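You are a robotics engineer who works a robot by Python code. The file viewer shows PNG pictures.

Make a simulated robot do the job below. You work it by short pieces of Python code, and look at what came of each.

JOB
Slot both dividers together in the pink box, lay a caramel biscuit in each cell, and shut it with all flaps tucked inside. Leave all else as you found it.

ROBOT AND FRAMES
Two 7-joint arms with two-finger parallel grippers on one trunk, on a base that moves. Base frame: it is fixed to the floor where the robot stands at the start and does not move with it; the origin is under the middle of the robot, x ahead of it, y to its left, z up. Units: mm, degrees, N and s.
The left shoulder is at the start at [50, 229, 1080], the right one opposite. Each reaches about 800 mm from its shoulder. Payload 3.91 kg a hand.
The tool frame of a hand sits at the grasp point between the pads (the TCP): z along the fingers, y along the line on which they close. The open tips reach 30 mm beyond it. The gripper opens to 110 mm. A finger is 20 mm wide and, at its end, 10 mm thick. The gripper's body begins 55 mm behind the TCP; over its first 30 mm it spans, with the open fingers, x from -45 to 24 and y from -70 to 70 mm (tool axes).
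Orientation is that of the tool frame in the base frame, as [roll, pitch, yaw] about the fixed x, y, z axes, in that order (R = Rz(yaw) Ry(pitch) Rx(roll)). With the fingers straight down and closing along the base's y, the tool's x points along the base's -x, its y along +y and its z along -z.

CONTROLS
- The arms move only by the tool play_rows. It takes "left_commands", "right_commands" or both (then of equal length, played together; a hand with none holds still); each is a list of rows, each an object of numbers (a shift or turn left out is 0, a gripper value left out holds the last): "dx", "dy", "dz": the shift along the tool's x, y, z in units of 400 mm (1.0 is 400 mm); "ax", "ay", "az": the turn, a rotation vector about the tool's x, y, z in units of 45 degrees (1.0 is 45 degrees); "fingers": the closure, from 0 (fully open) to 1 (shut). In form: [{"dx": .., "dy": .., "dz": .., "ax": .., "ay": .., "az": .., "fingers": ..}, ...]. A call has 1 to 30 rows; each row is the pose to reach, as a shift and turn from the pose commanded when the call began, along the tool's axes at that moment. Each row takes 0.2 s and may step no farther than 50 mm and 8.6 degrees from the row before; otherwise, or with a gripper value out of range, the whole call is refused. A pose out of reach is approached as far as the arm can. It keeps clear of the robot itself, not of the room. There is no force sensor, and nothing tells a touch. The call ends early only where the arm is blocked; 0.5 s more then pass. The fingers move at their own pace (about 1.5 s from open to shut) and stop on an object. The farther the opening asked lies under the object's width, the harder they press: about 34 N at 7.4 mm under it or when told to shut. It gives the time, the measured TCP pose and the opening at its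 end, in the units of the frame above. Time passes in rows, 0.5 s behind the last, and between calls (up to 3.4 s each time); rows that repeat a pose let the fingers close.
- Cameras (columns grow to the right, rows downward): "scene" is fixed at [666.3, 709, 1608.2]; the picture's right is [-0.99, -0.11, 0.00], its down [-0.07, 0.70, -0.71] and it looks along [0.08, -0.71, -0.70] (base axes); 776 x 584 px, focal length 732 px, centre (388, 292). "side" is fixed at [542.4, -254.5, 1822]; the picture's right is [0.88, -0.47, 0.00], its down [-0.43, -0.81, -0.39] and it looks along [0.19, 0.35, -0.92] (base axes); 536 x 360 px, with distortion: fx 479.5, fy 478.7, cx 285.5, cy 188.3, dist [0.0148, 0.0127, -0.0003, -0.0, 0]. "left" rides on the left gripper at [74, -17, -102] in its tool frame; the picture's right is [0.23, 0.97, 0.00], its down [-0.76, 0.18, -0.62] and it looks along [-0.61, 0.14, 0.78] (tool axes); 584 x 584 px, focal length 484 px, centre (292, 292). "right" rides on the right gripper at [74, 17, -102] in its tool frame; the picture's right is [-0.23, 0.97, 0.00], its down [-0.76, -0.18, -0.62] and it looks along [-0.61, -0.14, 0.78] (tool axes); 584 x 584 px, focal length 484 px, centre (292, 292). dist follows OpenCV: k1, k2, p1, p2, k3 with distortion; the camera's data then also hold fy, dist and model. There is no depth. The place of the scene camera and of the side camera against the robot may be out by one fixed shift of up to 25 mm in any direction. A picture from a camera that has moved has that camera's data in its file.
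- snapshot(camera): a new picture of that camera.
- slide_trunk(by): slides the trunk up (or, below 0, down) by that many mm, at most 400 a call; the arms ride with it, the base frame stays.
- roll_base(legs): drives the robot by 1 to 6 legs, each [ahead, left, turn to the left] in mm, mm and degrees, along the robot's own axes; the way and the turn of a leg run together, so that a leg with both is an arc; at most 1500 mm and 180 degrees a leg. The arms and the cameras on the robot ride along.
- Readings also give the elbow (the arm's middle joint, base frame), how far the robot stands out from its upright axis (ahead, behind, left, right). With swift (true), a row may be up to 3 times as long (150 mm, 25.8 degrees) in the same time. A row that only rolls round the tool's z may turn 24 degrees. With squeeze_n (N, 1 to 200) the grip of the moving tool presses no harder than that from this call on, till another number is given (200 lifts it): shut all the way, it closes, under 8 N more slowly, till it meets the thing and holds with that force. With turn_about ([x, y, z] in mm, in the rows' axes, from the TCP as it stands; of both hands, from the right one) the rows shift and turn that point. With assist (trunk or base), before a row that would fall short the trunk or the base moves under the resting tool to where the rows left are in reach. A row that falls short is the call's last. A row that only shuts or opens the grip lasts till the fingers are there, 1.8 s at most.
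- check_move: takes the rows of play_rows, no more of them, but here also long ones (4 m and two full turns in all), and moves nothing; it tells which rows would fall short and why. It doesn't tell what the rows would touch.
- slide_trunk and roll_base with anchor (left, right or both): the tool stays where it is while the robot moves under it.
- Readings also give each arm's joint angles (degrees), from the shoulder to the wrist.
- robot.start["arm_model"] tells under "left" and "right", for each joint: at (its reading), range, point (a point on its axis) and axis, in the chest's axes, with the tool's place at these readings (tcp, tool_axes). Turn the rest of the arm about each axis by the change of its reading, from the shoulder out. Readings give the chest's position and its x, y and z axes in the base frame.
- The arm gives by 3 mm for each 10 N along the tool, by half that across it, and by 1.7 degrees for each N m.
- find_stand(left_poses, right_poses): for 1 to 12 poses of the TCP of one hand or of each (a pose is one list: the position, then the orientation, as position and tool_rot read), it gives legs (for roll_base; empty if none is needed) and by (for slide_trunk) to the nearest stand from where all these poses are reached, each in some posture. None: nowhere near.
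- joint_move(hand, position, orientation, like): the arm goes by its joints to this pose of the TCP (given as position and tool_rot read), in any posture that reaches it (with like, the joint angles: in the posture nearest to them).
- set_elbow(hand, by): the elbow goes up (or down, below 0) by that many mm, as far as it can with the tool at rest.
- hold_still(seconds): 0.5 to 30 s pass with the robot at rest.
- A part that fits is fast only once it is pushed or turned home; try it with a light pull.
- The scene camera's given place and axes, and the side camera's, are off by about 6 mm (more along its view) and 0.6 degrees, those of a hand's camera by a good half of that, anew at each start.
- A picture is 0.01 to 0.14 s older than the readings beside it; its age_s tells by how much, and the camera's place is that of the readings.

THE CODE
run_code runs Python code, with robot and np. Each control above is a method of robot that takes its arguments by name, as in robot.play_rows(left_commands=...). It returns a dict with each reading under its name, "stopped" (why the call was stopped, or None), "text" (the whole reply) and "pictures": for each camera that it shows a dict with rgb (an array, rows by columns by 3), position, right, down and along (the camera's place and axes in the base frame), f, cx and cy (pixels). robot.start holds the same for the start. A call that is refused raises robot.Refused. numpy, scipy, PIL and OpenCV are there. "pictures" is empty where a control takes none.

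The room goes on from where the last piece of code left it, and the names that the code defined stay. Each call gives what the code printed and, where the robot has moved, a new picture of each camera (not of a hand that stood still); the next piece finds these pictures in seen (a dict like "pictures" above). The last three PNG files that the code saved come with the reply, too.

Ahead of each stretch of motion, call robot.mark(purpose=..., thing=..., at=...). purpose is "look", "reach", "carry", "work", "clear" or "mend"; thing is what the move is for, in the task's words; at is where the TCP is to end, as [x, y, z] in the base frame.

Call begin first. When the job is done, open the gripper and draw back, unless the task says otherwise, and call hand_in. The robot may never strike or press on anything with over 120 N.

Request:
begin()

```text
The code runs in /workdir/runs/start0.
time_s: 0.0
left_position: [427.1, 217.3, 1000.8]
left_tool_rot: [180.0, 0.0, 180.0]
left_opening: 109.9
left_joint angles: [82.8, 46.7, -59.9, 107.4, 92.8, -115.2, 60.0]
left_elbow: [273.3, 445.5, 1063.6]
right_position: [328.9, -128.6, 1032.2]
right_tool_rot: [179.9, 0.0, -180.0]
right_opening: 110.1
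right_joint angles: [89.6, 36.1, -59.6, 122.7, -72.9, 115.2, -89.6]
right_elbow: [312.7, -396.2, 1087.6]
trunk travel left (down, up): [-300.0, 203.0]
robot x, y, heading: [-1.9, -2.6, 0.3]
stands out: [474.0, 295.0, 515.0, 467.0]
chest position: [0.0, -0.3, 1080.9]
chest axes: [[1.0, 0.0, 0.0], [0.0, 1.0, 0.0], [0.0, 0.0, 1.0]]
at 0 s; pictures: scene, right, left, side
```

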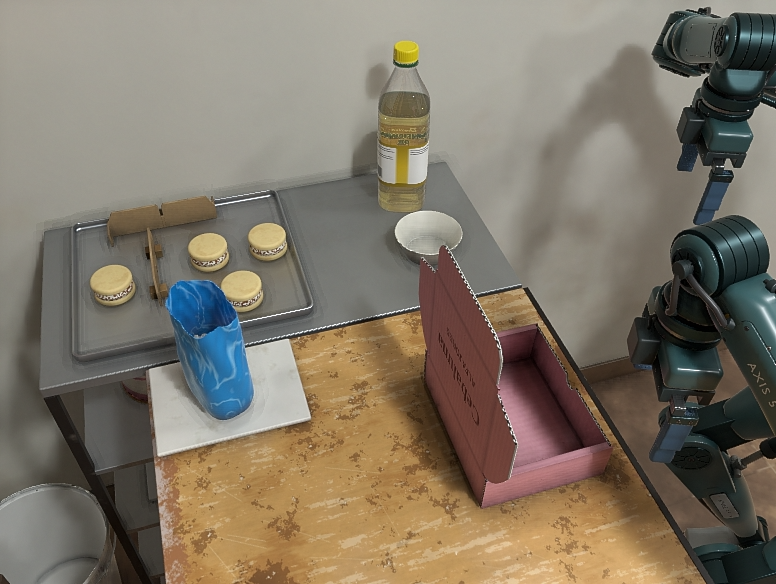

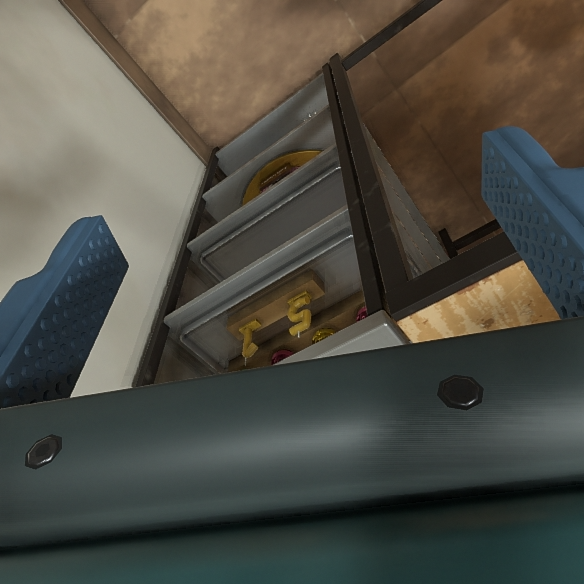

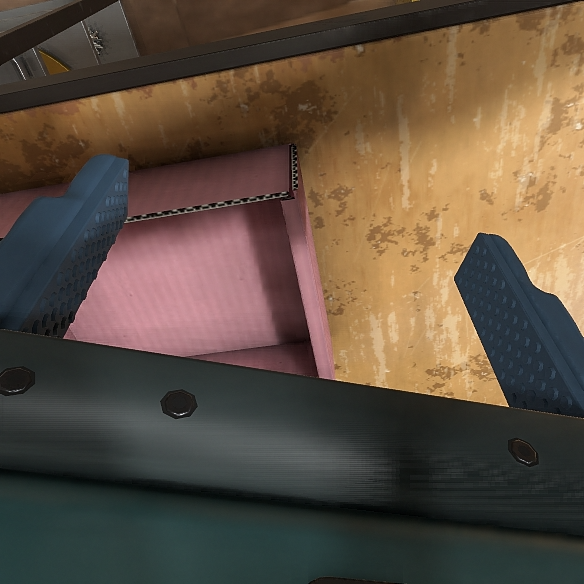

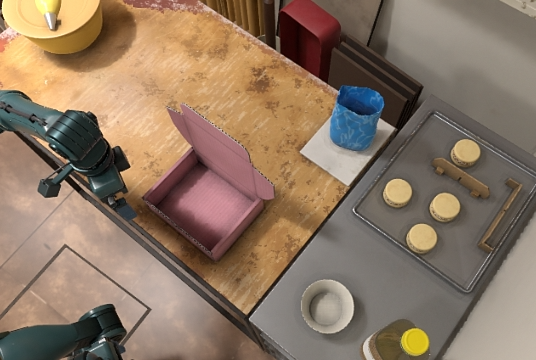

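```python
import cv2, json
from PIL import Image
S=robot.start
print(S.keys())
for k,v in S['pictures'].items():
    print(k,{a:(b if a!='rgb' else b.shape) for a,b in v.items()})
print(S['arm_model'])
def crop(p,box,s,name):
    im=Image.fromarray(p['rgb']).crop(box); im=im.resize((int(im.width*s),int(im.height*s)),Image.BICUBIC); im.save(name)
P0=S['pictures']
crop(P0['scene'],(60,170,330,380),4,'a.png')
crop(P0['scene'],(400,230,640,520),3.5,'b.png')
crop(P0['side'],(340,100,536,300),5,'c.png')
```

```text
dict_keys(['stopped', 'text', 'time_s', 'left_position', 'left_tool_rot', 'left_opening', 'left_joint angles', 'left_elbow', 'right_position', 'right_tool_rot', 'right_opening', 'right_joint angles', 'right_elbow', 'trunk travel left (down, up)', 'robot x, y, heading', 'stands out', 'chest position', 'chest axes', 'pictures', 'arm_model'])
scene {'position': array([ 666.3,  709. , 1608.2]), 'right': array([-0.9943, -0.1063,  0.    ]), 'down': array([-0.0749,  0.7007, -0.7095]), 'along': array([ 0.0754, -0.7055, -0.7047]), 'f': 731.7, 'cx': 388.0, 'cy': 292.0, 'age_s': 0.084, 'rgb': (584, 776, 3)}
right {'position': array([ 252.9, -110.8, 1134.1]), 'right': array([ 2.276e-01,  9.738e-01, -7.000e-04]), 'down': array([ 0.7619, -0.1777,  0.6229]), 'along': array([ 0.6064, -0.1423, -0.7823]), 'f': 483.7, 'cx': 292.0, 'cy': 292.0, 'age_s': 0.043, 'rgb': (584, 584, 3)}
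left {'position': array([ 353.4,  200.5, 1102.2]), 'right': array([-2.268e-01,  9.739e-01,  1.000e-04]), 'down': array([0.7614, 0.1773, 0.6236]), 'along': array([ 0.6073,  0.1415, -0.7818]), 'f': 483.7, 'cx': 292.0, 'cy': 292.0, 'age_s': 0.038, 'rgb': (584, 584, 3)}
side {'position': array([ 542.4, -254.5, 1822. ]), 'right': array([ 0.8818, -0.4715,  0.    ]), 'down': array([-0.4337, -0.811 , -0.3926]), 'along': array([ 0.1851,  0.3462, -0.9197]), 'f': 479.5, 'cx': 285.5, 'cy': 188.3, 'fy': 478.7, 'dist': array([ 0.0148,  0.0127, -0.0003, -0.    ,  0.    ]), 'model': 'radial', 'age_s': 0.053, 'rgb': (360, 536, 3)}
{'left': {'at': [82.82, 46.74, -59.9, 107.44, 92.78, -115.17, 60.02], 'range': [[-66.0, 170.0], [-23.0, 147.0], [-147.0, 147.0], [2.0, 144.0], [-164.0, 164.0], [-115.0, 115.0], [-172.0, 172.0]], 'point': [[50.0, 164.6, 0.0], [50.0, 229.0, 0.0], [113.2, 296.7, -8.0], [274.5, 442.9, -18.2], [335.1, 378.0, 23.5], [427.3, 218.0, 110.3], [427.3, 218.0, 55.3]], 'axis': [[0.0, -1.0, 0.0], [0.125, 0.0, 0.9922], [-0.68, -0.7282, 0.0857], [0.2542, -0.3437, -0.904], [-0.4523, 0.784, -0.4253], [-0.8662, -0.4997, 0.0], [0.0, 0.0, 1.0]], 'slides': [False, False, False, False, False, False, False], 'tcp': [427.3, 218.0, -79.7], 'tool_axes': [[-1.0, -0.0001, 0.0], [-0.0001, 1.0, 0.0], [0.0, 0.0, -1.0]]}, 'right': {'at': [89.59, 36.05, -59.64, 122.69, -72.87, 115.16, -89.6], 'range': [[-66.0, 170.0], [-23.0, 147.0], [-147.0, 147.0], [2.0, 144.0], [-164.0, 164.0], [-115.0, 115.0], [-172.0, 172.0]], 'point': [[50.0, -164.6, 0.0], [50.0, -229.0, 0.0], [125.2, -283.7, -0.5], [310.8, -397.5, 8.3], [329.4, -313.0, 54.4], [328.1, -128.4, 141.2], [328.1, -128.4, 86.2]], 'axis': [[0.0, -1.0, 0.0], [-0.0071, 0.0, -1.0], [0.8084, -0.5886, -0.0057], [-0.2914, -0.4087, 0.8649], [-0.0063, 0.9049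, 0.4255], [-1.0, -0.0071, 0.0003], [-0.0003, 0.0003, -1.0]], 'slides': [False, False, False, False, False, False, False], 'tcp': [328.0, -128.3, -48.8], 'tool_axes': [[-1.0, -0.0001, 0.0003], [-0.0001, 1.0, 0.0003], [-0.0003, 0.0003, -1.0]]}}
at 0 s; pictures: a.png, b.png, c.png
```

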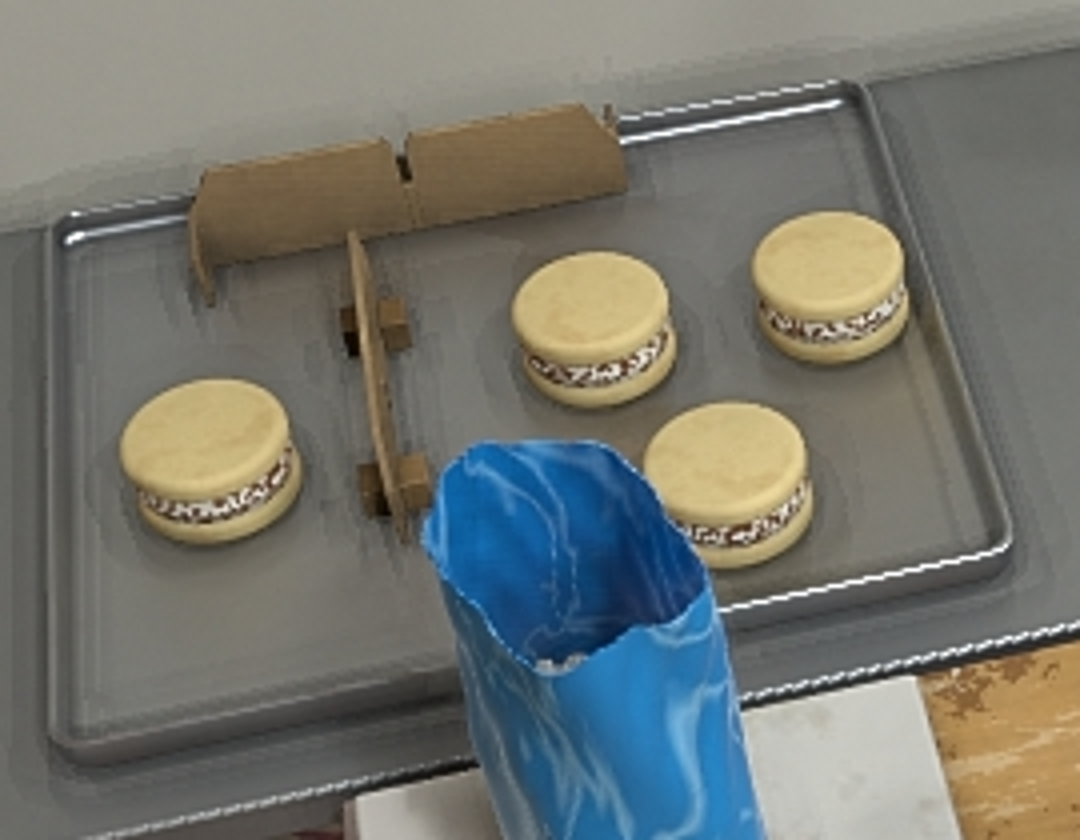

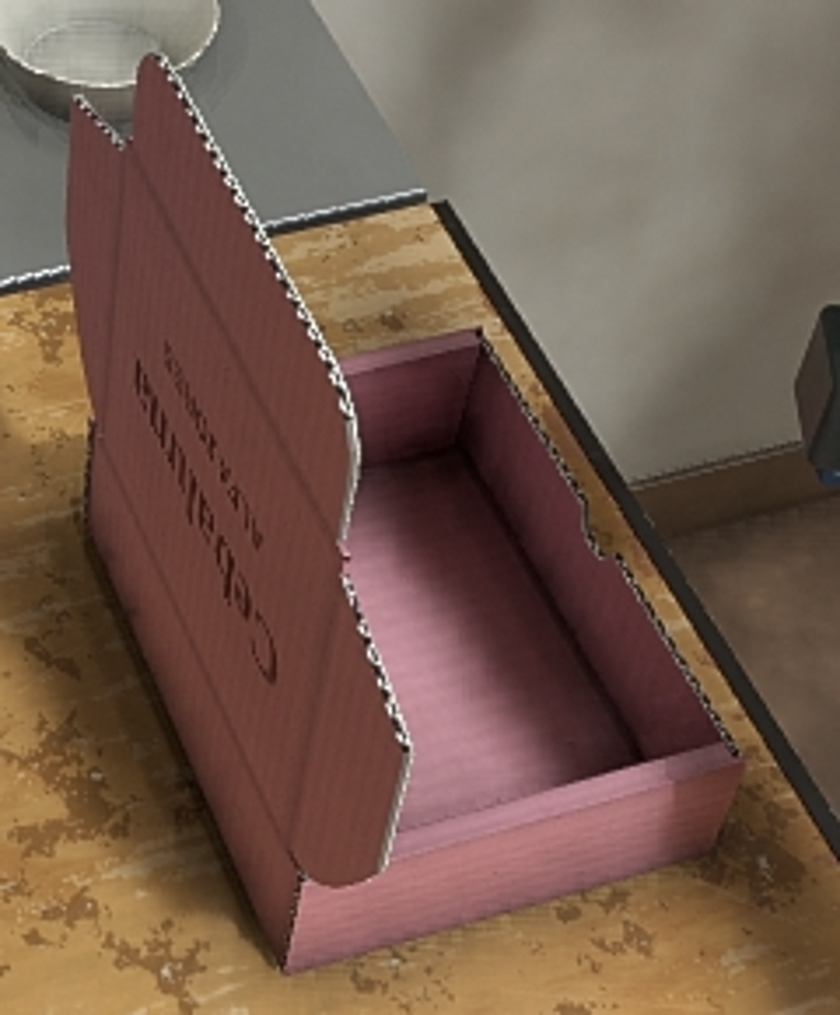

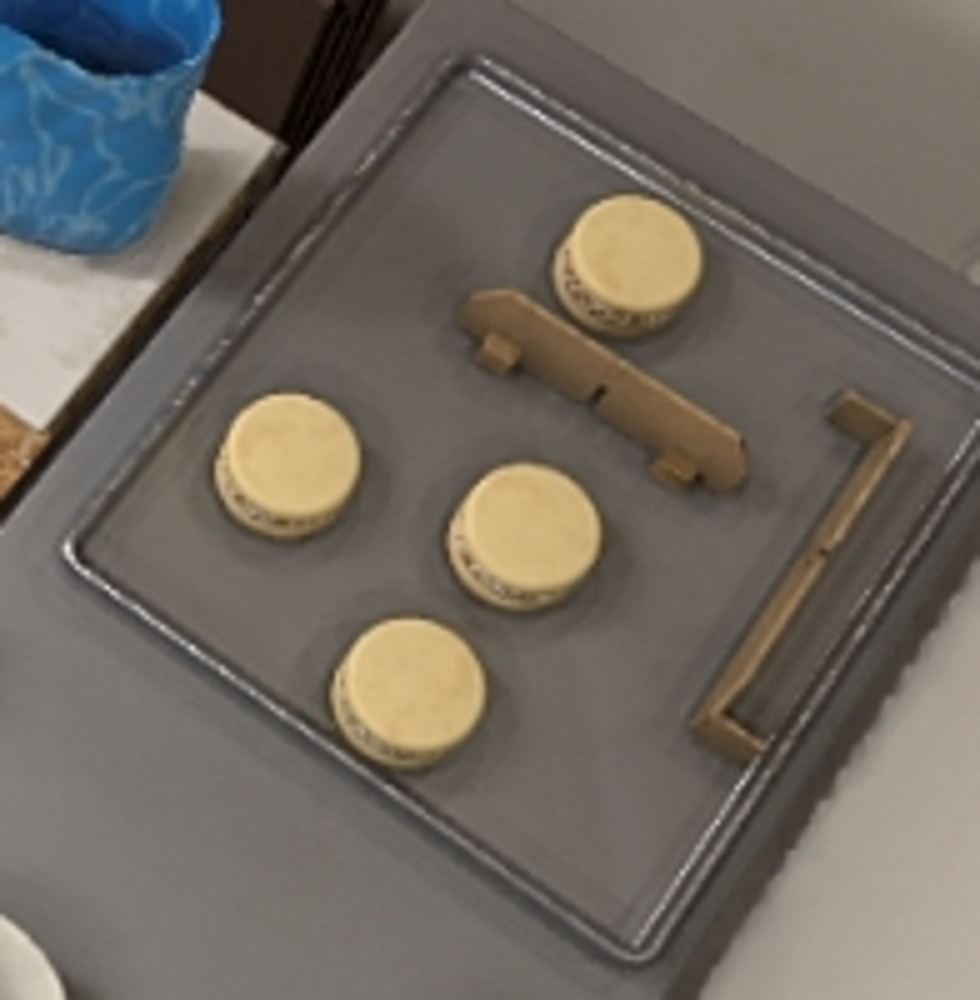

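```python
crop(P0['side'],(130,90,290,270),6,'a.png')
crop(P0['left'],(0,100,400,420),2.8,'b.png')
crop(P0['scene'],(95,185,235,315),8,'c.png')
```

```text
at 0 s; pictures: a.png, b.png, c.png
```

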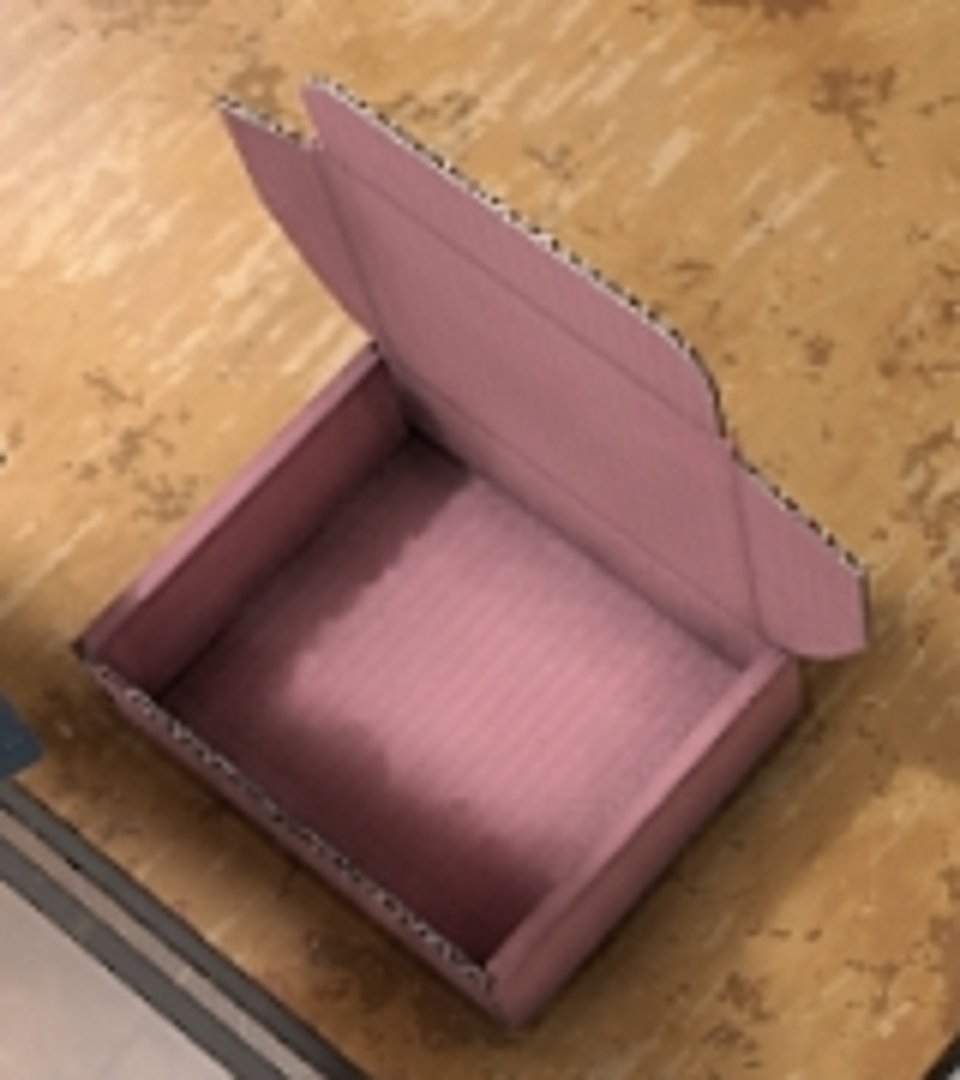

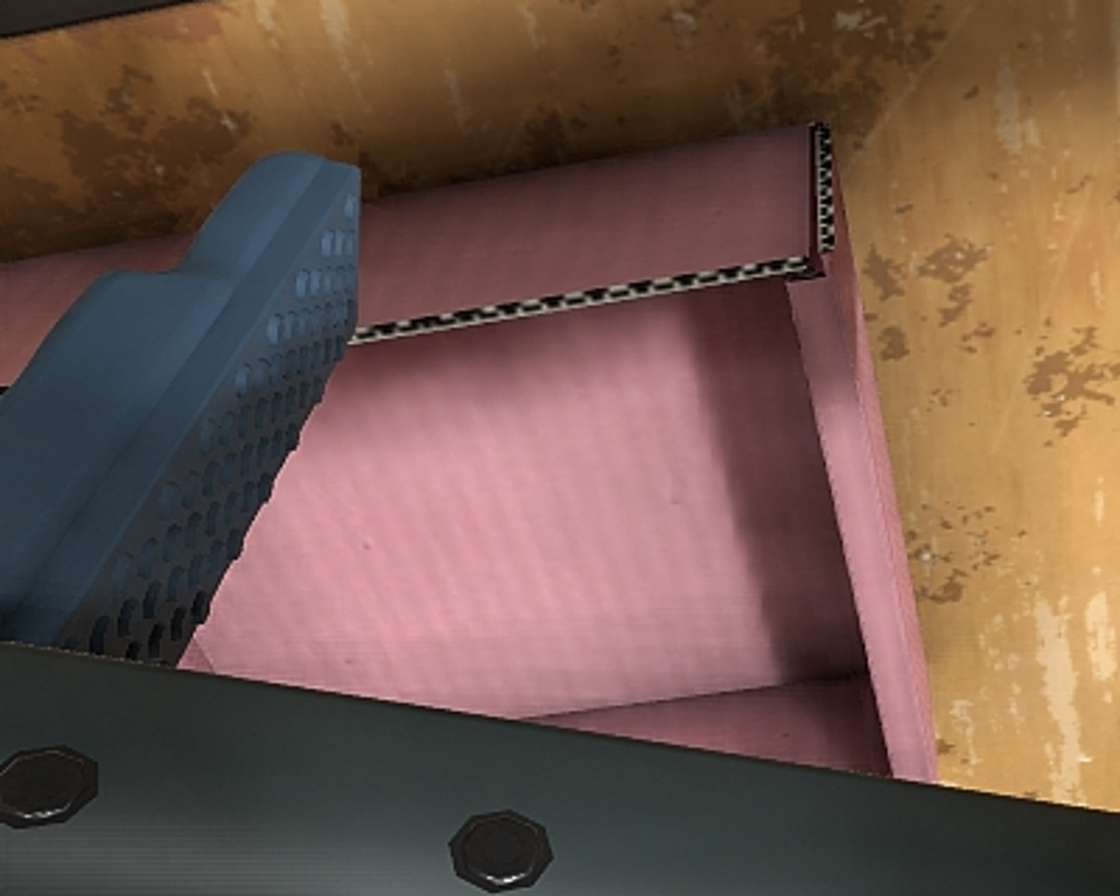

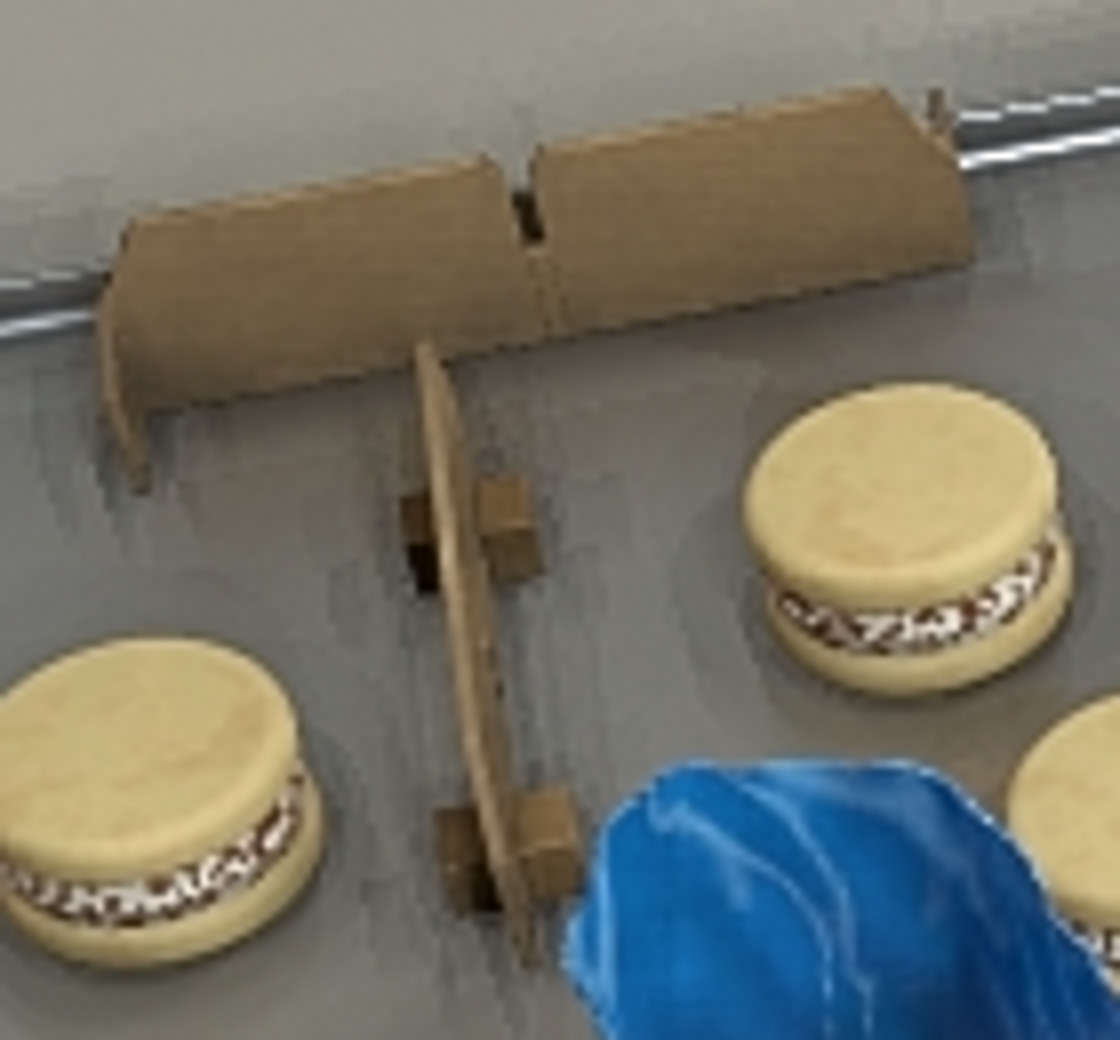

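```python
from scipy.spatial.transform import Rotation as Rot
from scipy.optimize import least_squares
np.set_printoptions(precision=1,suppress=True,linewidth=160)
def camR(p): 
    R=np.array([p['right'],p['down'],p['along']],float)
    U,_,Vt=np.linalg.svd(R); return U@Vt
def ray(p,u,v):
    x=(u-p['cx'])/p['f']; y=(v-p['cy'])/p.get('fy',p['f'])
    if 'dist' in p:
        K=np.array([[p['f'],0,p['cx']],[0,p['fy'],p['cy']],[0,0,1.]])
        x,y=cv2.undistortPoints(np.array([[[u,v]]],float),K,np.array(p['dist'],float))[0,0]
    d=camR(p).T@np.array([x,y,1.]); return np.array(p['position'],float),d/np.linalg.norm(d)
def proj(p,X):
    X=np.atleast_2d(np.array(X,float)); c=(X-p['position'])@camR(p).T
    x=c[:,0]/c[:,2]; y=c[:,1]/c[:,2]
    if 'dist' in p:
        k1,k2,p1,p2,k3=p['dist']; r2=x*x+y*y; s=1+k1*r2+k2*r2*r2+k3*r2**3
        x,y=x*s+2*p1*x*y+p2*(r2+2*x*x), y*s+p1*(r2+2*y*y)+2*p2*x*y
    return np.stack([x*p['f']+p['cx'],y*p.get('fy',p['f'])+p['cy']],1)
def onz(p,u,v,z):
    o,d=ray(p,u,v); return o+d*(z-o[2])/d[2]
def tri(obs):
    A=np.zeros((3,3));b=np.zeros(3);rs=[]
    for p,u,v in obs:
        o,d=ray(p,u,v); M=np.eye(3)-np.outer(d,d);A+=M;b+=M@o;rs.append((o,d))
    X=np.linalg.solve(A,b)
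    return X,np.array([np.linalg.norm(np.cross(X-o,d)) for o,d in rs])
sc,sd,lf=P0['scene'],P0['side'],P0['left']
def C(x0,y0,s): return lambda u,v:(x0+u/s,y0+v/s)
scb=C(400,230,3.5); sdb=C(130,90,6); lfb=C(0,100,2.8); sca=C(60,170,4); sdc=C(340,100,5); scc=C(95,185,8)
pts={
'FLtop':[(sc,*scb(742,757)),(sd,*sdb(78,648))],
'FLtop3':[(sc,*scb(742,757)),(lf,*lfb(826,265))],
'FLtop2':[(sd,*sdb(78,648)),(lf,*lfb(826,265))],
'FLbot':[(sc,*scb(714,852)),(lf,*lfb(830,125))],
'FRtop':[(sc,*scb(480,330)),(sd,*sdb(503,1005))],
'BLtop':[(sc,*scb(300,875)),(sd,*sdb(372,342))],
'lidL':[(sc,*scb(345,560)),(sd,*sdb(316,146))],
'lidR':[(sc,*scb(124,146)),(sd,*sdb(728,445))],
'flapLtip':[(sc,*scb(408,745)),(sd,*sdb(220,100))],
'flapRtip':[(sc,*scb(77,97)),(sd,*sdb(866,572))],
'b1':[(sc,*sca(205,432)),(sd,*sdc(637,253))],
'b2':[(sc,*sca(590,300)),(sd,*sdc(533,527))],
'b3':[(sc,*sca(828,260)),(sd,*sdc(416,683))],
'b4':[(sc,*sca(725,458)),(sd,*sdc(294,455))],
'd1slot':[(sc,*scc(513,152)),(sd,*sdc(825,550))],
'd1a':[(sc,*scc(130,222)),(sd,*sdc(897,440))],
'd1b':[(sc,*scc(880,90)),(sd,*sdc(722,700))],
'd2a':[(sc,*scc(424,345)),(sd,*sdc(738,435))],
'trayc1':[(sc,*sca(1010,540)),(sd,*sdc(65,550))],
'trayc2':[(sc,*sca(855,82)),(sd,*sdc(640,962))],
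'trayc3':[(sc,*sca(55,745)),(sd,*sdc(460,58))],
}
for k,o in pts.items(): print(k,*tri(o))
```

```text
FLtop [459.2 215.2 893.4] [2.3 2.3]
FLtop3 [459.6 222.5 897.8] [5.1 5.1]
FLtop2 [458.3 223.6 886. ] [4.3 4.3]
FLbot [457.2 223.2 842.5] [4.9 4.9]
FRtop [536.3  30.7 890.9] [2.8 2.8]
BLtop [600.1 276.1 895.7] [4.7 4.7]
lidL [ 603.   264.8 1041.8] [3.2 3.2]
lidR [ 672.   108.5 1045.1] [5.1 5.1]
flapLtip [ 583.9  309.4 1021.1] [3.3 3.3]
flapRtip [ 691.6   61.2 1022.3] [3.3 3.3]
b1 [1138.6   -7.1  875.7] [6.5 6.5]
b2 [1021.   -92.8  875.7] [6.3 6.3]
b3 [ 937.7 -126.7  875. ] [5.6 5.6]
b4 [950.6 -17.1 873.4] [5.6 5.6]
d1slot [1114.1 -160.3  892.7] [7.6 7.6]
d1a [1179.2 -133.8  888.3] [11.4 11.4]
d1b [1045.4 -191.9  887.2] [12.6 12.6]
d2a [1113.  -101.9  892.8] [6.3 6.3]
trayc1 [846.1  -4.  856.6] [5.2 5.2]
trayc2 [ 958.5 -262.9  856.1] [6.4 6.4]
trayc3 [1144.4  123.1  852.8] [8.6 8.6]
at 0 s; pictures: none, as the robot has not moved
```

```python
def ortho(p,z,xr,yr,s,name=None,grid=100):
    xs=np.arange(xr[1],xr[0],-1/s); ys=np.arange(yr[1],yr[0],-1/s)
    X,Y=np.meshgrid(xs,ys,indexing='ij')
    uv=proj(p,np.stack([X.ravel(),Y.ravel(),np.full(X.size,z)],1)).reshape(*X.shape,2).astype(np.float32)
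    im=cv2.remap(p['rgb'],uv[...,0]-0.5,uv[...,1]-0.5,cv2.INTER_CUBIC).copy()
    if grid:
      for x in np.arange(np.ceil(xr[0]/grid)*grid,xr[1],grid):
        r=int((xr[1]-x)*s); cv2.line(im,(0,r),(im.shape[1],r),(0,255,0),1); cv2.putText(im,str(int(x)),(2,r-2),0,0.45,(255,255,0),1)
      for y in np.arange(np.ceil(yr[0]/grid)*grid,yr[1],grid):
        c=int((yr[1]-y)*s); cv2.line(im,(c,0),(c,im.shape[0]),(0,255,0),1); cv2.putText(im,str(int(y)),(c+2,12),0,0.45,(255,255,0),1)
    if name: Image.fromarray(im).save(name)
    return im
ortho(sc,840,(100,1400),(-600,700),0.8,'a.png');ortho(sd,840,(100,1400),(-600,700),0.8,'b.png');
print(S['text'])
```

```text
time_s: 0.0
left_position: [427.1, 217.3, 1000.8]
left_tool_rot: [180.0, 0.0, 180.0]
left_opening: 109.9
left_joint angles: [82.8, 46.7, -59.9, 107.4, 92.8, -115.2, 60.0]
left_elbow: [273.3, 445.5, 1063.6]
right_position: [328.9, -128.6, 1032.2]
right_tool_rot: [179.9, 0.0, -180.0]
right_opening: 110.1
right_joint angles: [89.6, 36.1, -59.6, 122.7, -72.9, 115.2, -89.6]
right_elbow: [312.7, -396.2, 1087.6]
trunk travel left (down, up): [-300.0, 203.0]
robot x, y, heading: [-1.9, -2.6, 0.3]
stands out: [474.0, 295.0, 515.0, 467.0]
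chest position: [0.0, -0.3, 1080.9]
chest axes: [[1.0, 0.0, 0.0], [0.0, 1.0, 0.0], [0.0, 0.0, 1.0]]
at 0 s; pictures: a.png, b.png
```

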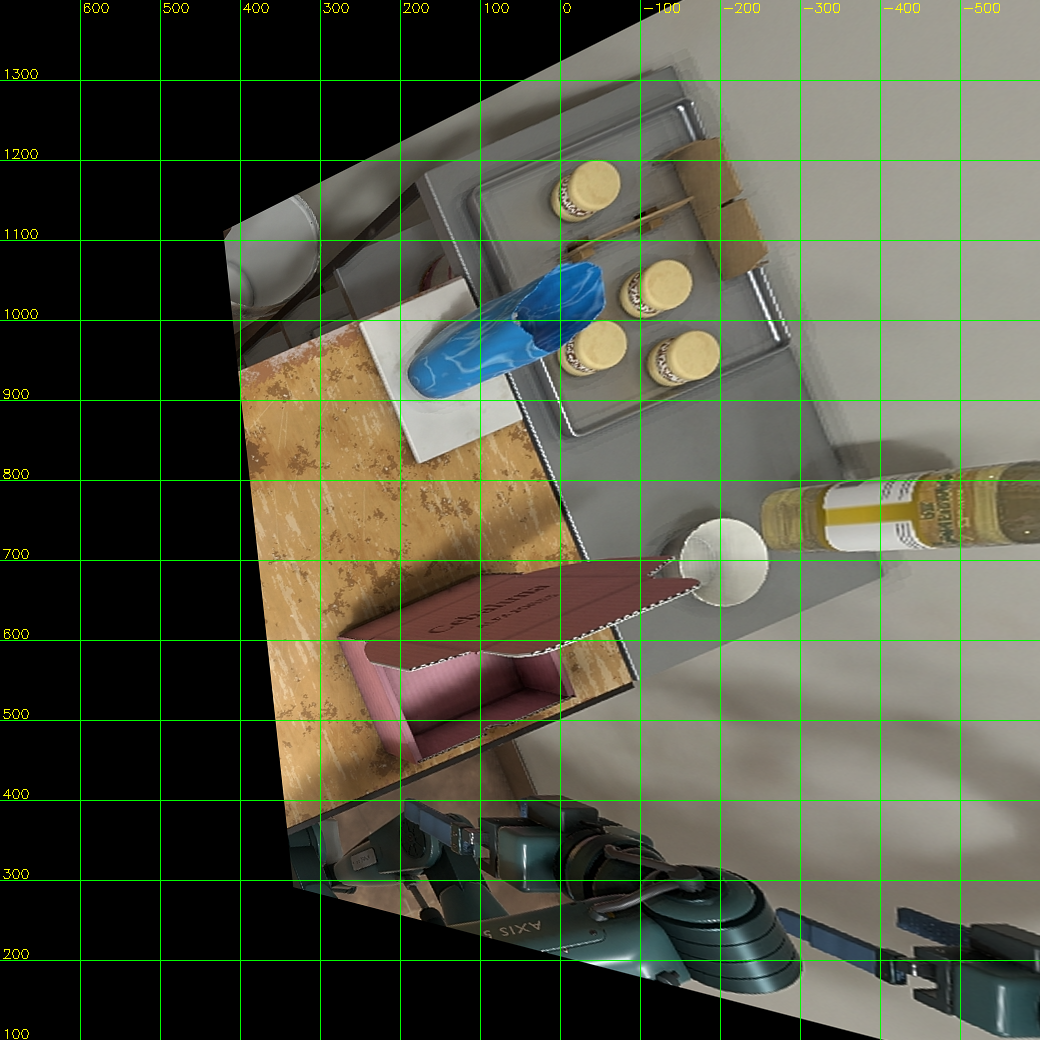

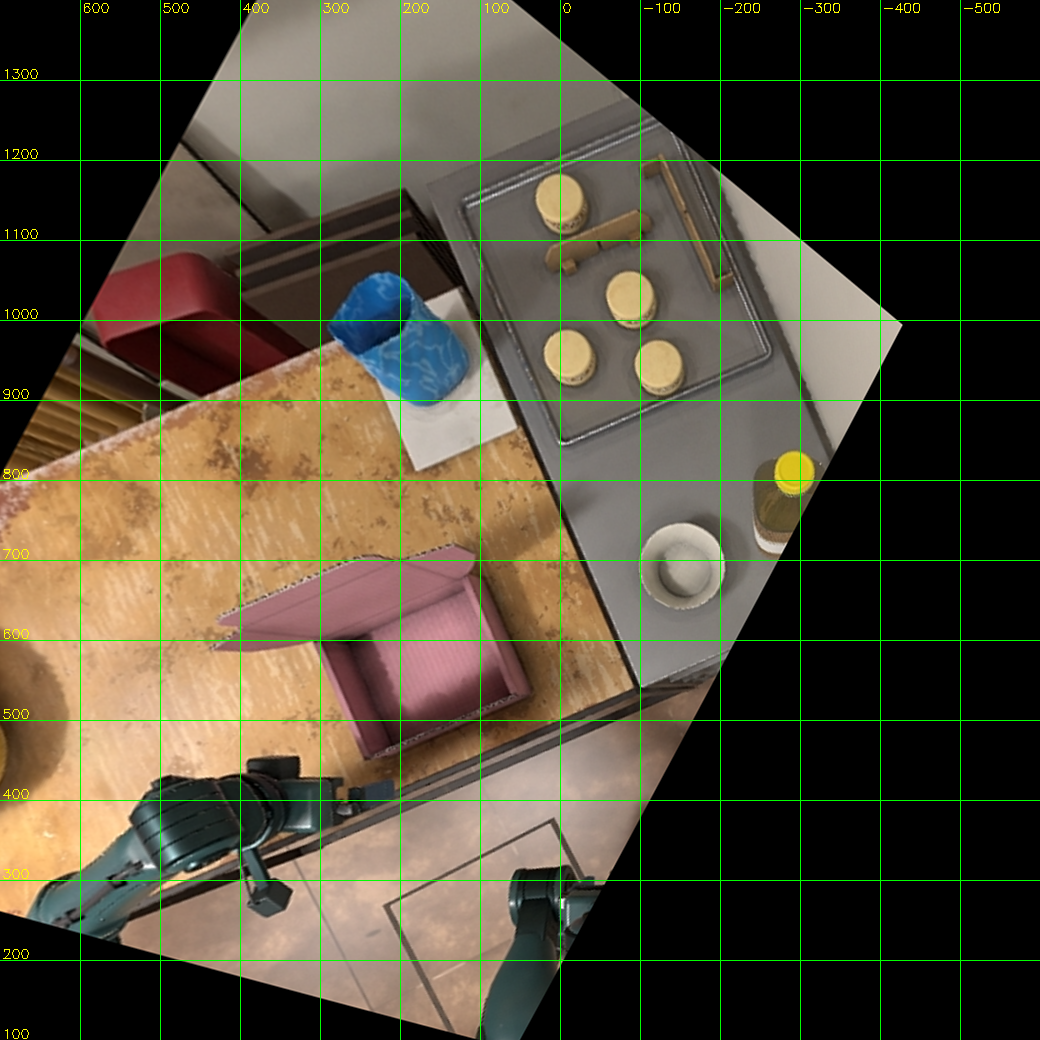

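```python
TH=22.7
def Rz(a): return Rot.from_euler('z',a,degrees=True).as_matrix()
def rpy(R): return Rot.from_matrix(R).as_euler('xyz',degrees=True)
def fromrpy(e): return Rot.from_euler('xyz',e,degrees=True).as_matrix()
RD=fromrpy([180,0,180])
def pose(p,R): return [float(x) for x in list(p)+list(rpy(R))]
for name,p,yaw in [('b1',(1138,-7,880),TH),('d1',(1114,-160,895),TH),('d2',(1094,-50,895),TH-90),('d2',(1094,-50,895),TH+90),('b3',(938,-127,880),TH),('box',(570,148,880),TH)]:
    for h in ['left','right']:
        try:
            r=robot.find_stand(**{h+'_poses':[pose(p,Rz(yaw)@RD)]})
            print(name,h,yaw,r['text'] if isinstance(r,dict) else r)
        except Exception as e: print(name,h,e)
crop(P0['right'],(100,0,584,400),2.2,'a.png')
crop(sc,(580,300,776,584),3.5,'b.png')
crop(sc,(0,330,260,584),3.5,'c.png')
```

```text
b1 left 22.7 legs: [[1125.0, -675.0, 0.0]]
by: 0.0
b1 right 22.7 legs: None
by: None
d1 left 22.7 legs: [[900.0, -825.0, 0.0]]
by: 0.0
d1 right 22.7 legs: [[1125.0, -675.0, 0.0], [0.0, 0.0, 90.0]]
by: 0.0
d2 left -67.3 legs: [[975.0, -750.0, 0.0]]
by: 0.0
d2 right -67.3 legs: None
by: None
d2 left 112.7 legs: [[975.0, -750.0, 0.0]]
by: 0.0
d2 right 112.7 legs: None
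by: None
b3 left 22.7 legs: [[225.0, -225.0, 0.0], [0.0, 0.0, -60.0]]
by: 0.0
b3 right 22.7 legs: [[225.0, -225.0, 0.0], [0.0, 0.0, 90.0]]
by: 0.0
box left 22.7 legs: [[75.0, 0.0, 0.0]]
by: 0.0
box right 22.7 legs: [[75.0, 75.0, 0.0], [0.0, 0.0, 15.0]]
by: 0.0
at 0 s; pictures: scene, side, a.png, b.png, c.png
```

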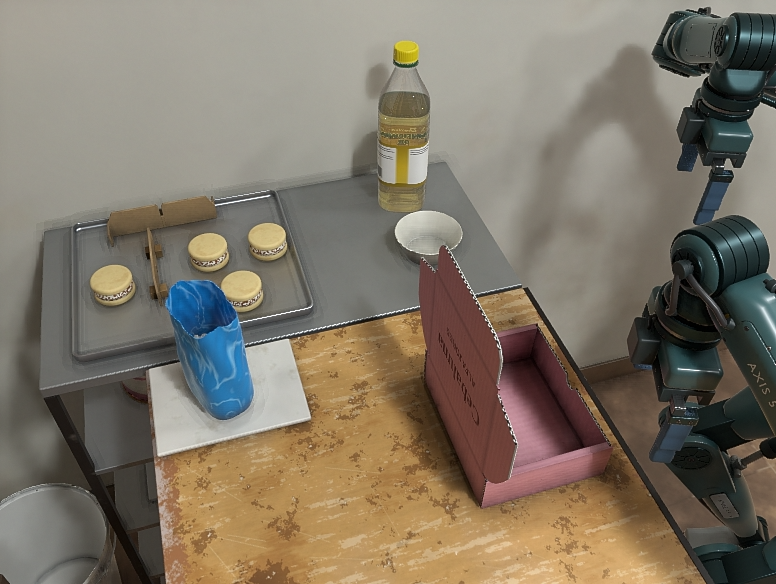

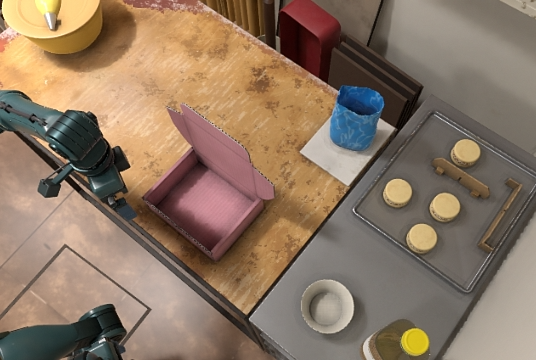

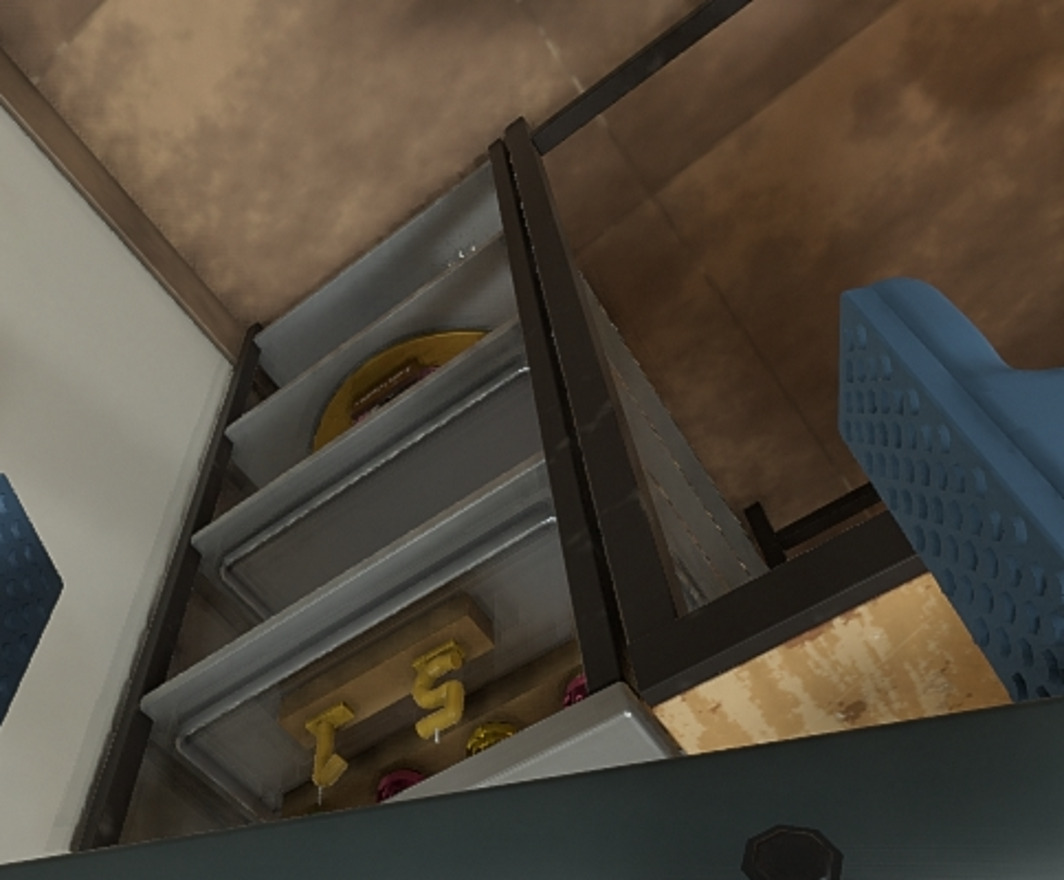

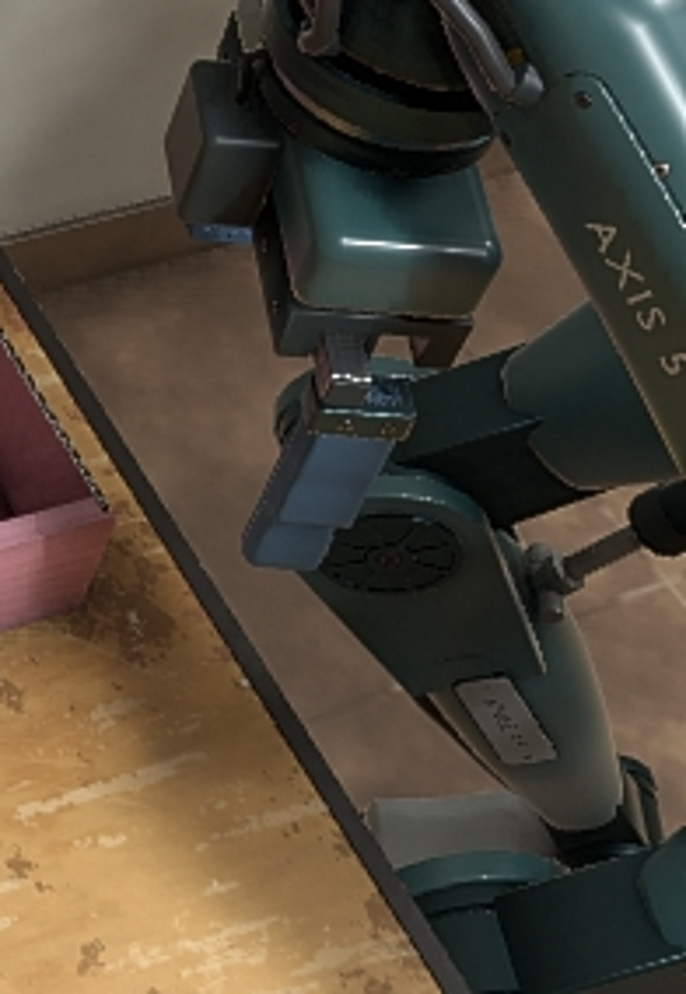

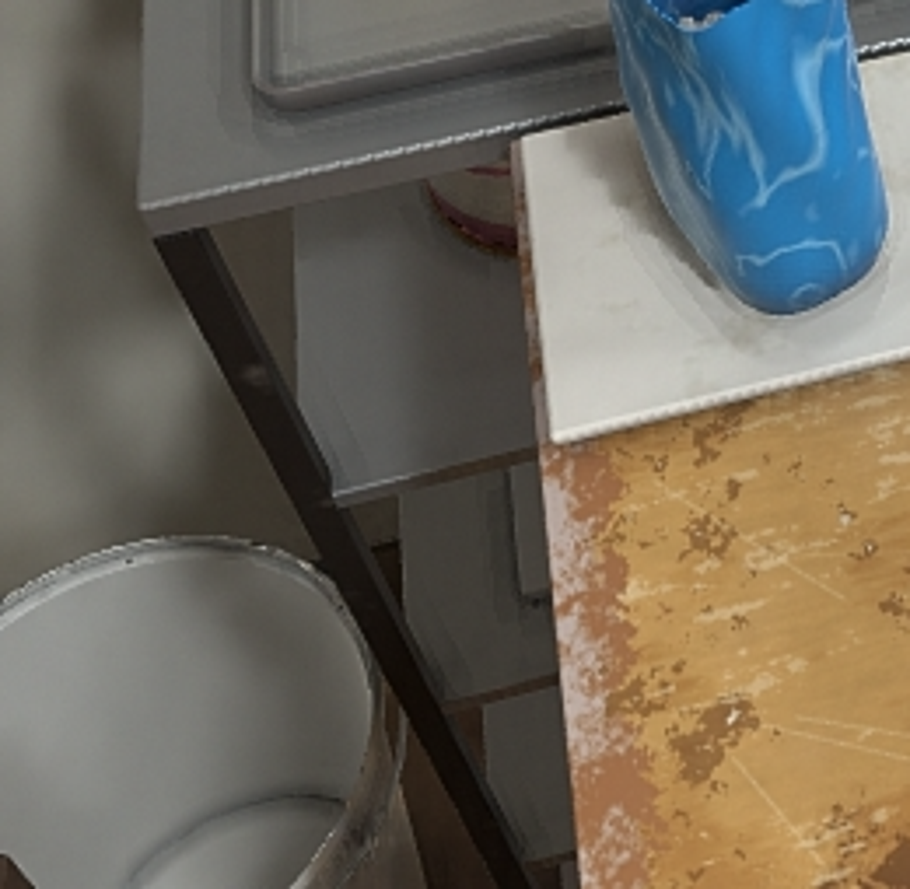

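```python
import time
AM=S['arm_model']
def fk(h,q,full=False):
    m=AM[h]; R=np.eye(3); t=np.zeros(3); P=[];A=[]
    for i in range(7):
        a=np.array(m['axis'][i],float);a/=np.linalg.norm(a); p=np.array(m['point'][i],float)
        P.append(R@p+t);A.append(R@a)
        Ri=Rot.from_rotvec(a*np.radians(q[i]-m['at'][i])).as_matrix()
        t=R@(p-Ri@p)+t; R=R@Ri
    pos=R@np.array(m['tcp'])+t; Rt=R@np.array(m['tool_axes']).T
    return (pos,Rt,np.array(P),np.array(A)) if full else (pos,Rt)
for e in [2,10,20,30,60,90]:
    q=list(AM['right']['at']);q[3]=e
    _,_,P,_=fk('right',q,True); print(e,np.linalg.norm(P[5]-P[1]))
print(fk('right',[0,0,0,0,0,0,0],True))
O=np.array([545,-95,0.])
def T2B(u,v,z=0): return O+Rz(TH)@np.array([u,v,z],float)
def B2T(p): return Rz(-TH)@(np.array(p,float)-O)
def Ry(a): return Rot.from_euler('y',a,degrees=True).as_matrix()
def Rx(a): return Rot.from_euler('x',a,degrees=True).as_matrix()
def ori(yaw,tilt=0,roll=0): return Rz(TH+yaw)@Ry(-tilt)@Rx(roll)@RD
t0=time.time()
for name,p,R in [('b1',(1138,-7,880),ori(-10,45)),('b1',(1138,-7,880),ori(-10,30)),('d1',(1114,-160,895),ori(0,45)),('d1',(1114,-160,895),ori(0,30)),('d2',(1094,-50,895),ori(-90,30)),('d2',(1094,-50,895),ori(-90,45)),('b2',(1021,-93,880),ori(0,0))]:
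    for h in ['right','left']:
        r=robot.find_stand(**{h+'_poses':[pose(p,R)]})
        l=r['legs']
        print(name,h,l,r['by'],None if not l else B2T([l[0][0],l[0][1],0]),round(time.time()-t0,1))
```

```text
2 610.5292592119968
10 611.0913317076192
20 607.6094493440901
30 599.5045576762326
60 548.2422022077518
90 459.63399128711836
(array([  50. , -228.9, -799.9]), array([[-1.,  0.,  0.],
       [ 0.,  1., -0.],
       [-0., -0., -1.]]), array([[  50. , -164.6,    0. ],
       [  50. , -229. ,    0. ],
       [  50. , -229. ,  -93. ],
       [  70. , -229. , -310. ],
       [  50. , -228.9, -405.9],
       [  50. , -229. , -609.9],
       [  50.1, -229. , -664.9]]), array([[ 0., -1.,  0.],
       [-1.,  0., -0.],
       [ 0., -0., -1.],
       [-0., -1.,  0.],
       [ 0., -0., -1.],
       [-0., -1.,  0.],
       [ 0., -0., -1.]]))
b1 right [[225.0, -225.0, 0.0], [0.0, 0.0, 90.0]] 0.0 [-345.4    3.6    0. ] 0.5
b1 left [[975.0, -750.0, 0.0]] 0.0 [ 143.9 -770.2    0. ] 0.9
b1 right None None None 1.3
b1 left [[975.0, -750.0, 0.0]] 0.0 [ 143.9 -770.2    0. ] 1.7
d1 right [[225.0, -225.0, 0.0], [0.0, 0.0, 60.0]] 0.0 [-345.4    3.6    0. ] 2.1
d1 left [[825.0, -825.0, 0.0]] 0.0 [ -23.4 -781.5    0. ] 2.5
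d1 right [[225.0, -225.0, 0.0], [0.0, 0.0, 90.0]] 0.0 [-345.4    3.6    0. ] 2.9
d1 left [[825.0, -825.0, 0.0]] 0.0 [ -23.4 -781.5    0. ] 3.3
d2 right None None None 3.7
d2 left [[1125.0, -675.0, 0.0]] 0.0 [ 311.2 -758.9    0. ] 4.1
d2 right None None None 4.5
d2 left [[1125.0, -675.0, 0.0], [0.0, 0.0, 15.0]] 0.0 [ 311.2 -758.9    0. ] 4.9
b2 right [[225.0, -225.0, 0.0], [0.0, 0.0, 90.0]] 0.0 [-345.4    3.6    0. ] 5.3
b2 left [[975.0, -750.0, 0.0]] 0.0 [ 143.9 -770.2    0. ] 5.8
at 0 s; pictures: scene, side
```

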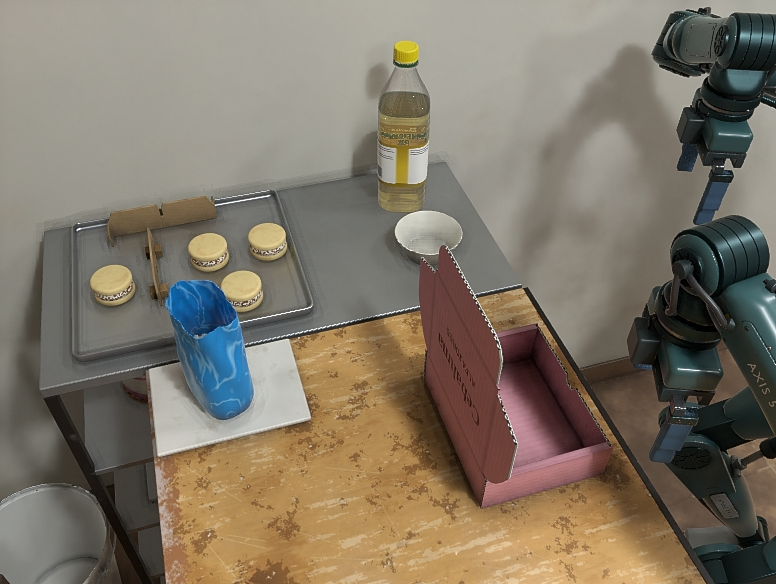

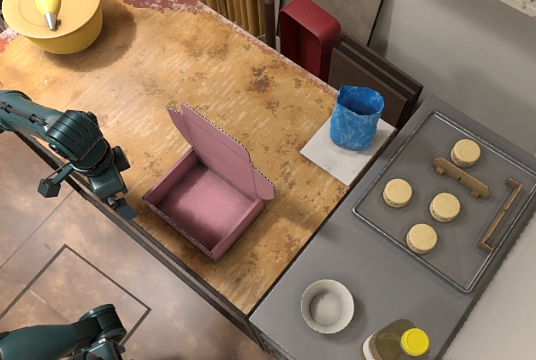

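```python
seenst={}
rng=np.random.default_rng(0)
for i in range(120):
    u=rng.uniform(380,520); v=rng.uniform(-250,900); h=['right','left'][i%2]
    r=robot.find_stand(**{h+'_poses':[pose(T2B(u,v,950),ori(0,0))]})
    l=r['legs']
    if l:
        t=B2T([l[0][0],l[0][1],0]); hd=sum(x[2] for x in l)
        seenst.setdefault((round(t[0]),round(t[1])),set()).add(hd)
for k in sorted(seenst): print(k,sorted(seenst[k]))
```

```text
(-357, 171) [-60.0, -30.0, 90.0]
(-350, 575) [-30.0, 90.0]
(-345, 4) [-60.0, 90.0]
(-339, 407) [-60.0, -30.0, 90.0]
(-333, 811) [-60.0, -30.0, 90.0]
(-32, 1336) [-90.0]
(-23, -782) [0.0]
(66, 1376) [-90.0, 0.0, 15.0, 30.0]
(144, -770) [0.0]
(311, -759) [0.0, 15.0]
at 0 s; pictures: scene, side
```

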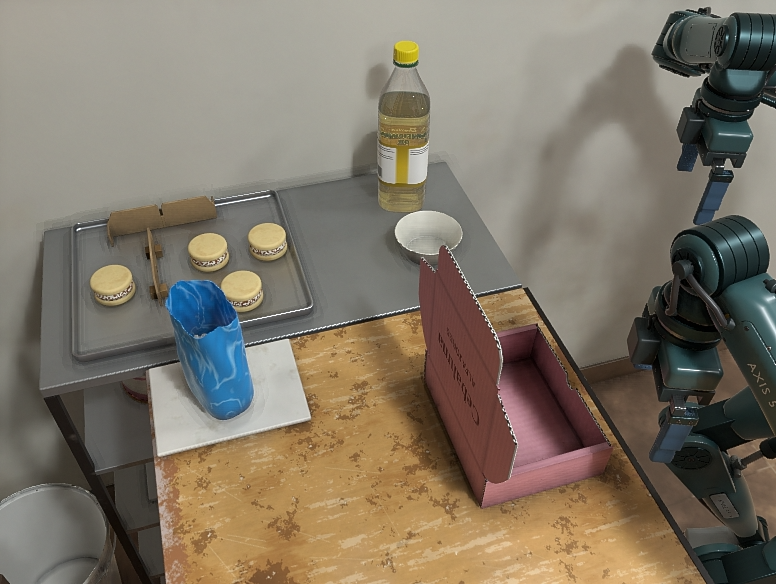

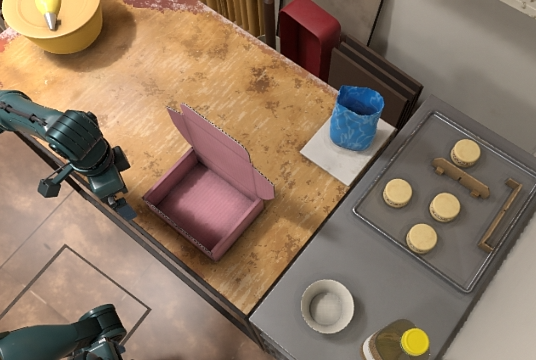

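```python
crop(sc,(660,490,776,584),9,'a.png')
for uv in [(686,529),(728,527),(696,548),(722,560),(745,556),(765,538),(737,520)]:
    print(uv,[onz(sc,*uv,z) for z in (100,200,300)])
rt=P0['right']
rc=C(100,0,2.2)
print('wall foot',[B2T(onz(rt,*rc(*uv),0)) for uv in [(0,45),(120,180),(240,325)]])
print('rack leg',B2T(onz(rt,*rc(255,325),0)),B2T(onz(rt,*rc(495,145),0)),'table leg',B2T(onz(rt,*rc(518,120),0)))
print('rack top corner',tri([(rt,*rc(622,683)),(sd,249,318)]),tri([(rt,*rc(622,683)),(sc,523,287)]))
for k,o in {'bottle cap':[(sc,406,46),(sd,416,342)],'bag':[(sc,200,305),(sd,358,102)],'bowl':[(sc,428,230),(sd,327,306)]}.items():
    X,e=tri(o);print(k,B2T(X),e)
for k,o in pts.items(): print(k,B2T(tri(o)[0]))
r=robot.check_move(right_commands=[{'dx':-0.1},{'dx':-0.2}]); print(r.keys(), r['text'])
```

```text
(686, 529) [array([  95.3, -133.2,  100. ]), array([133.1, -77.3, 200. ]), array([171. , -21.5, 300. ])]
(728, 527) [array([   2.1, -147.9,  100. ]), array([ 46.2, -91.1, 200. ]), array([ 90.2, -34.3, 300. ])]
(696, 548) [array([ 81.7, -90.4, 100. ]), array([120.5, -37.4, 200. ]), array([159.3,  15.6, 300. ])]
(722, 560) [array([ 31.6, -68.7, 100. ]), array([ 73.7, -17.1, 200. ]), array([115.8,  34.4, 300. ])]
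(745, 556) [array([-19.4, -83.1, 100. ]), array([ 26.1, -30.6, 200. ]), array([ 71.6,  22. , 300. ])]
(765, 538) [array([ -72.6, -129.9,  100. ]), array([-23.6, -74.3, 200. ]), array([ 25.4, -18.7, 300. ])]
(737, 520) [array([ -21.5, -167.2,  100. ]), array([  24.1, -109.1,  200. ]), array([ 69.7, -51. , 300. ])]
wall foot [array([-359.8, -332.7,    0. ]), array([-208.3, -329.1,    0. ]), array([ -23.8, -332.6,    0. ])]
rack leg [ -14.1 -319.2    0. ] [-13.6  -3.2   0. ] table leg [-19.4  27.6   0. ]
rack top corner (array([542.9, -95.3, 810. ]), array([1.2, 1.2])) (array([ 541. , -101.7,  821.8]), array([8.3, 8.3]))
bottle cap [ 108.2 -248.9 1116.6] [5.6 5.6]
bag [ 454.2   78.4 1004.9] [8.9 8.9]
bowl [ 111.2 -113.5  882.9] [5.8 5.8]
FLtop [ 40.5 319.3 893.4]
FLtop3 [ 43.7 325.8 897.8]
FLtop2 [ 43.  327.4 886. ]
FLbot [ 41.8 327.4 842.5]
FRtop [ 40.5 119.3 890.9]
BLtop [194.  321.1 895.7]
lidL [ 192.3  309.6 1041.8]
lidR [ 195.7  138.7 1045.1]
flapLtip [ 191.9  358.  1021.1]
flapRtip [ 195.5   87.5 1022.3]
b1 [ 581.5 -147.9  875.7]
b2 [ 440.  -181.7  875.7]
b3 [ 350.  -180.8  875. ]
b4 [404.3 -84.7 873.4]
d1slot [ 499.8 -279.9  892.7]
d1a [ 570.1 -280.6  888.3]
d1b [ 424.3 -282.5  887.2]
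d2a [ 521.4 -225.6  892.8]
trayc1 [312.8 -32.3 856.6]
trayc2 [ 316.7 -314.4  856.1]
trayc3 [637.1 -30.1 852.8]
dict_keys(['stopped', 'text', 'every row is in reach', 'pictures']) every row is in reach
at 0 s; pictures: scene, side, a.png
```

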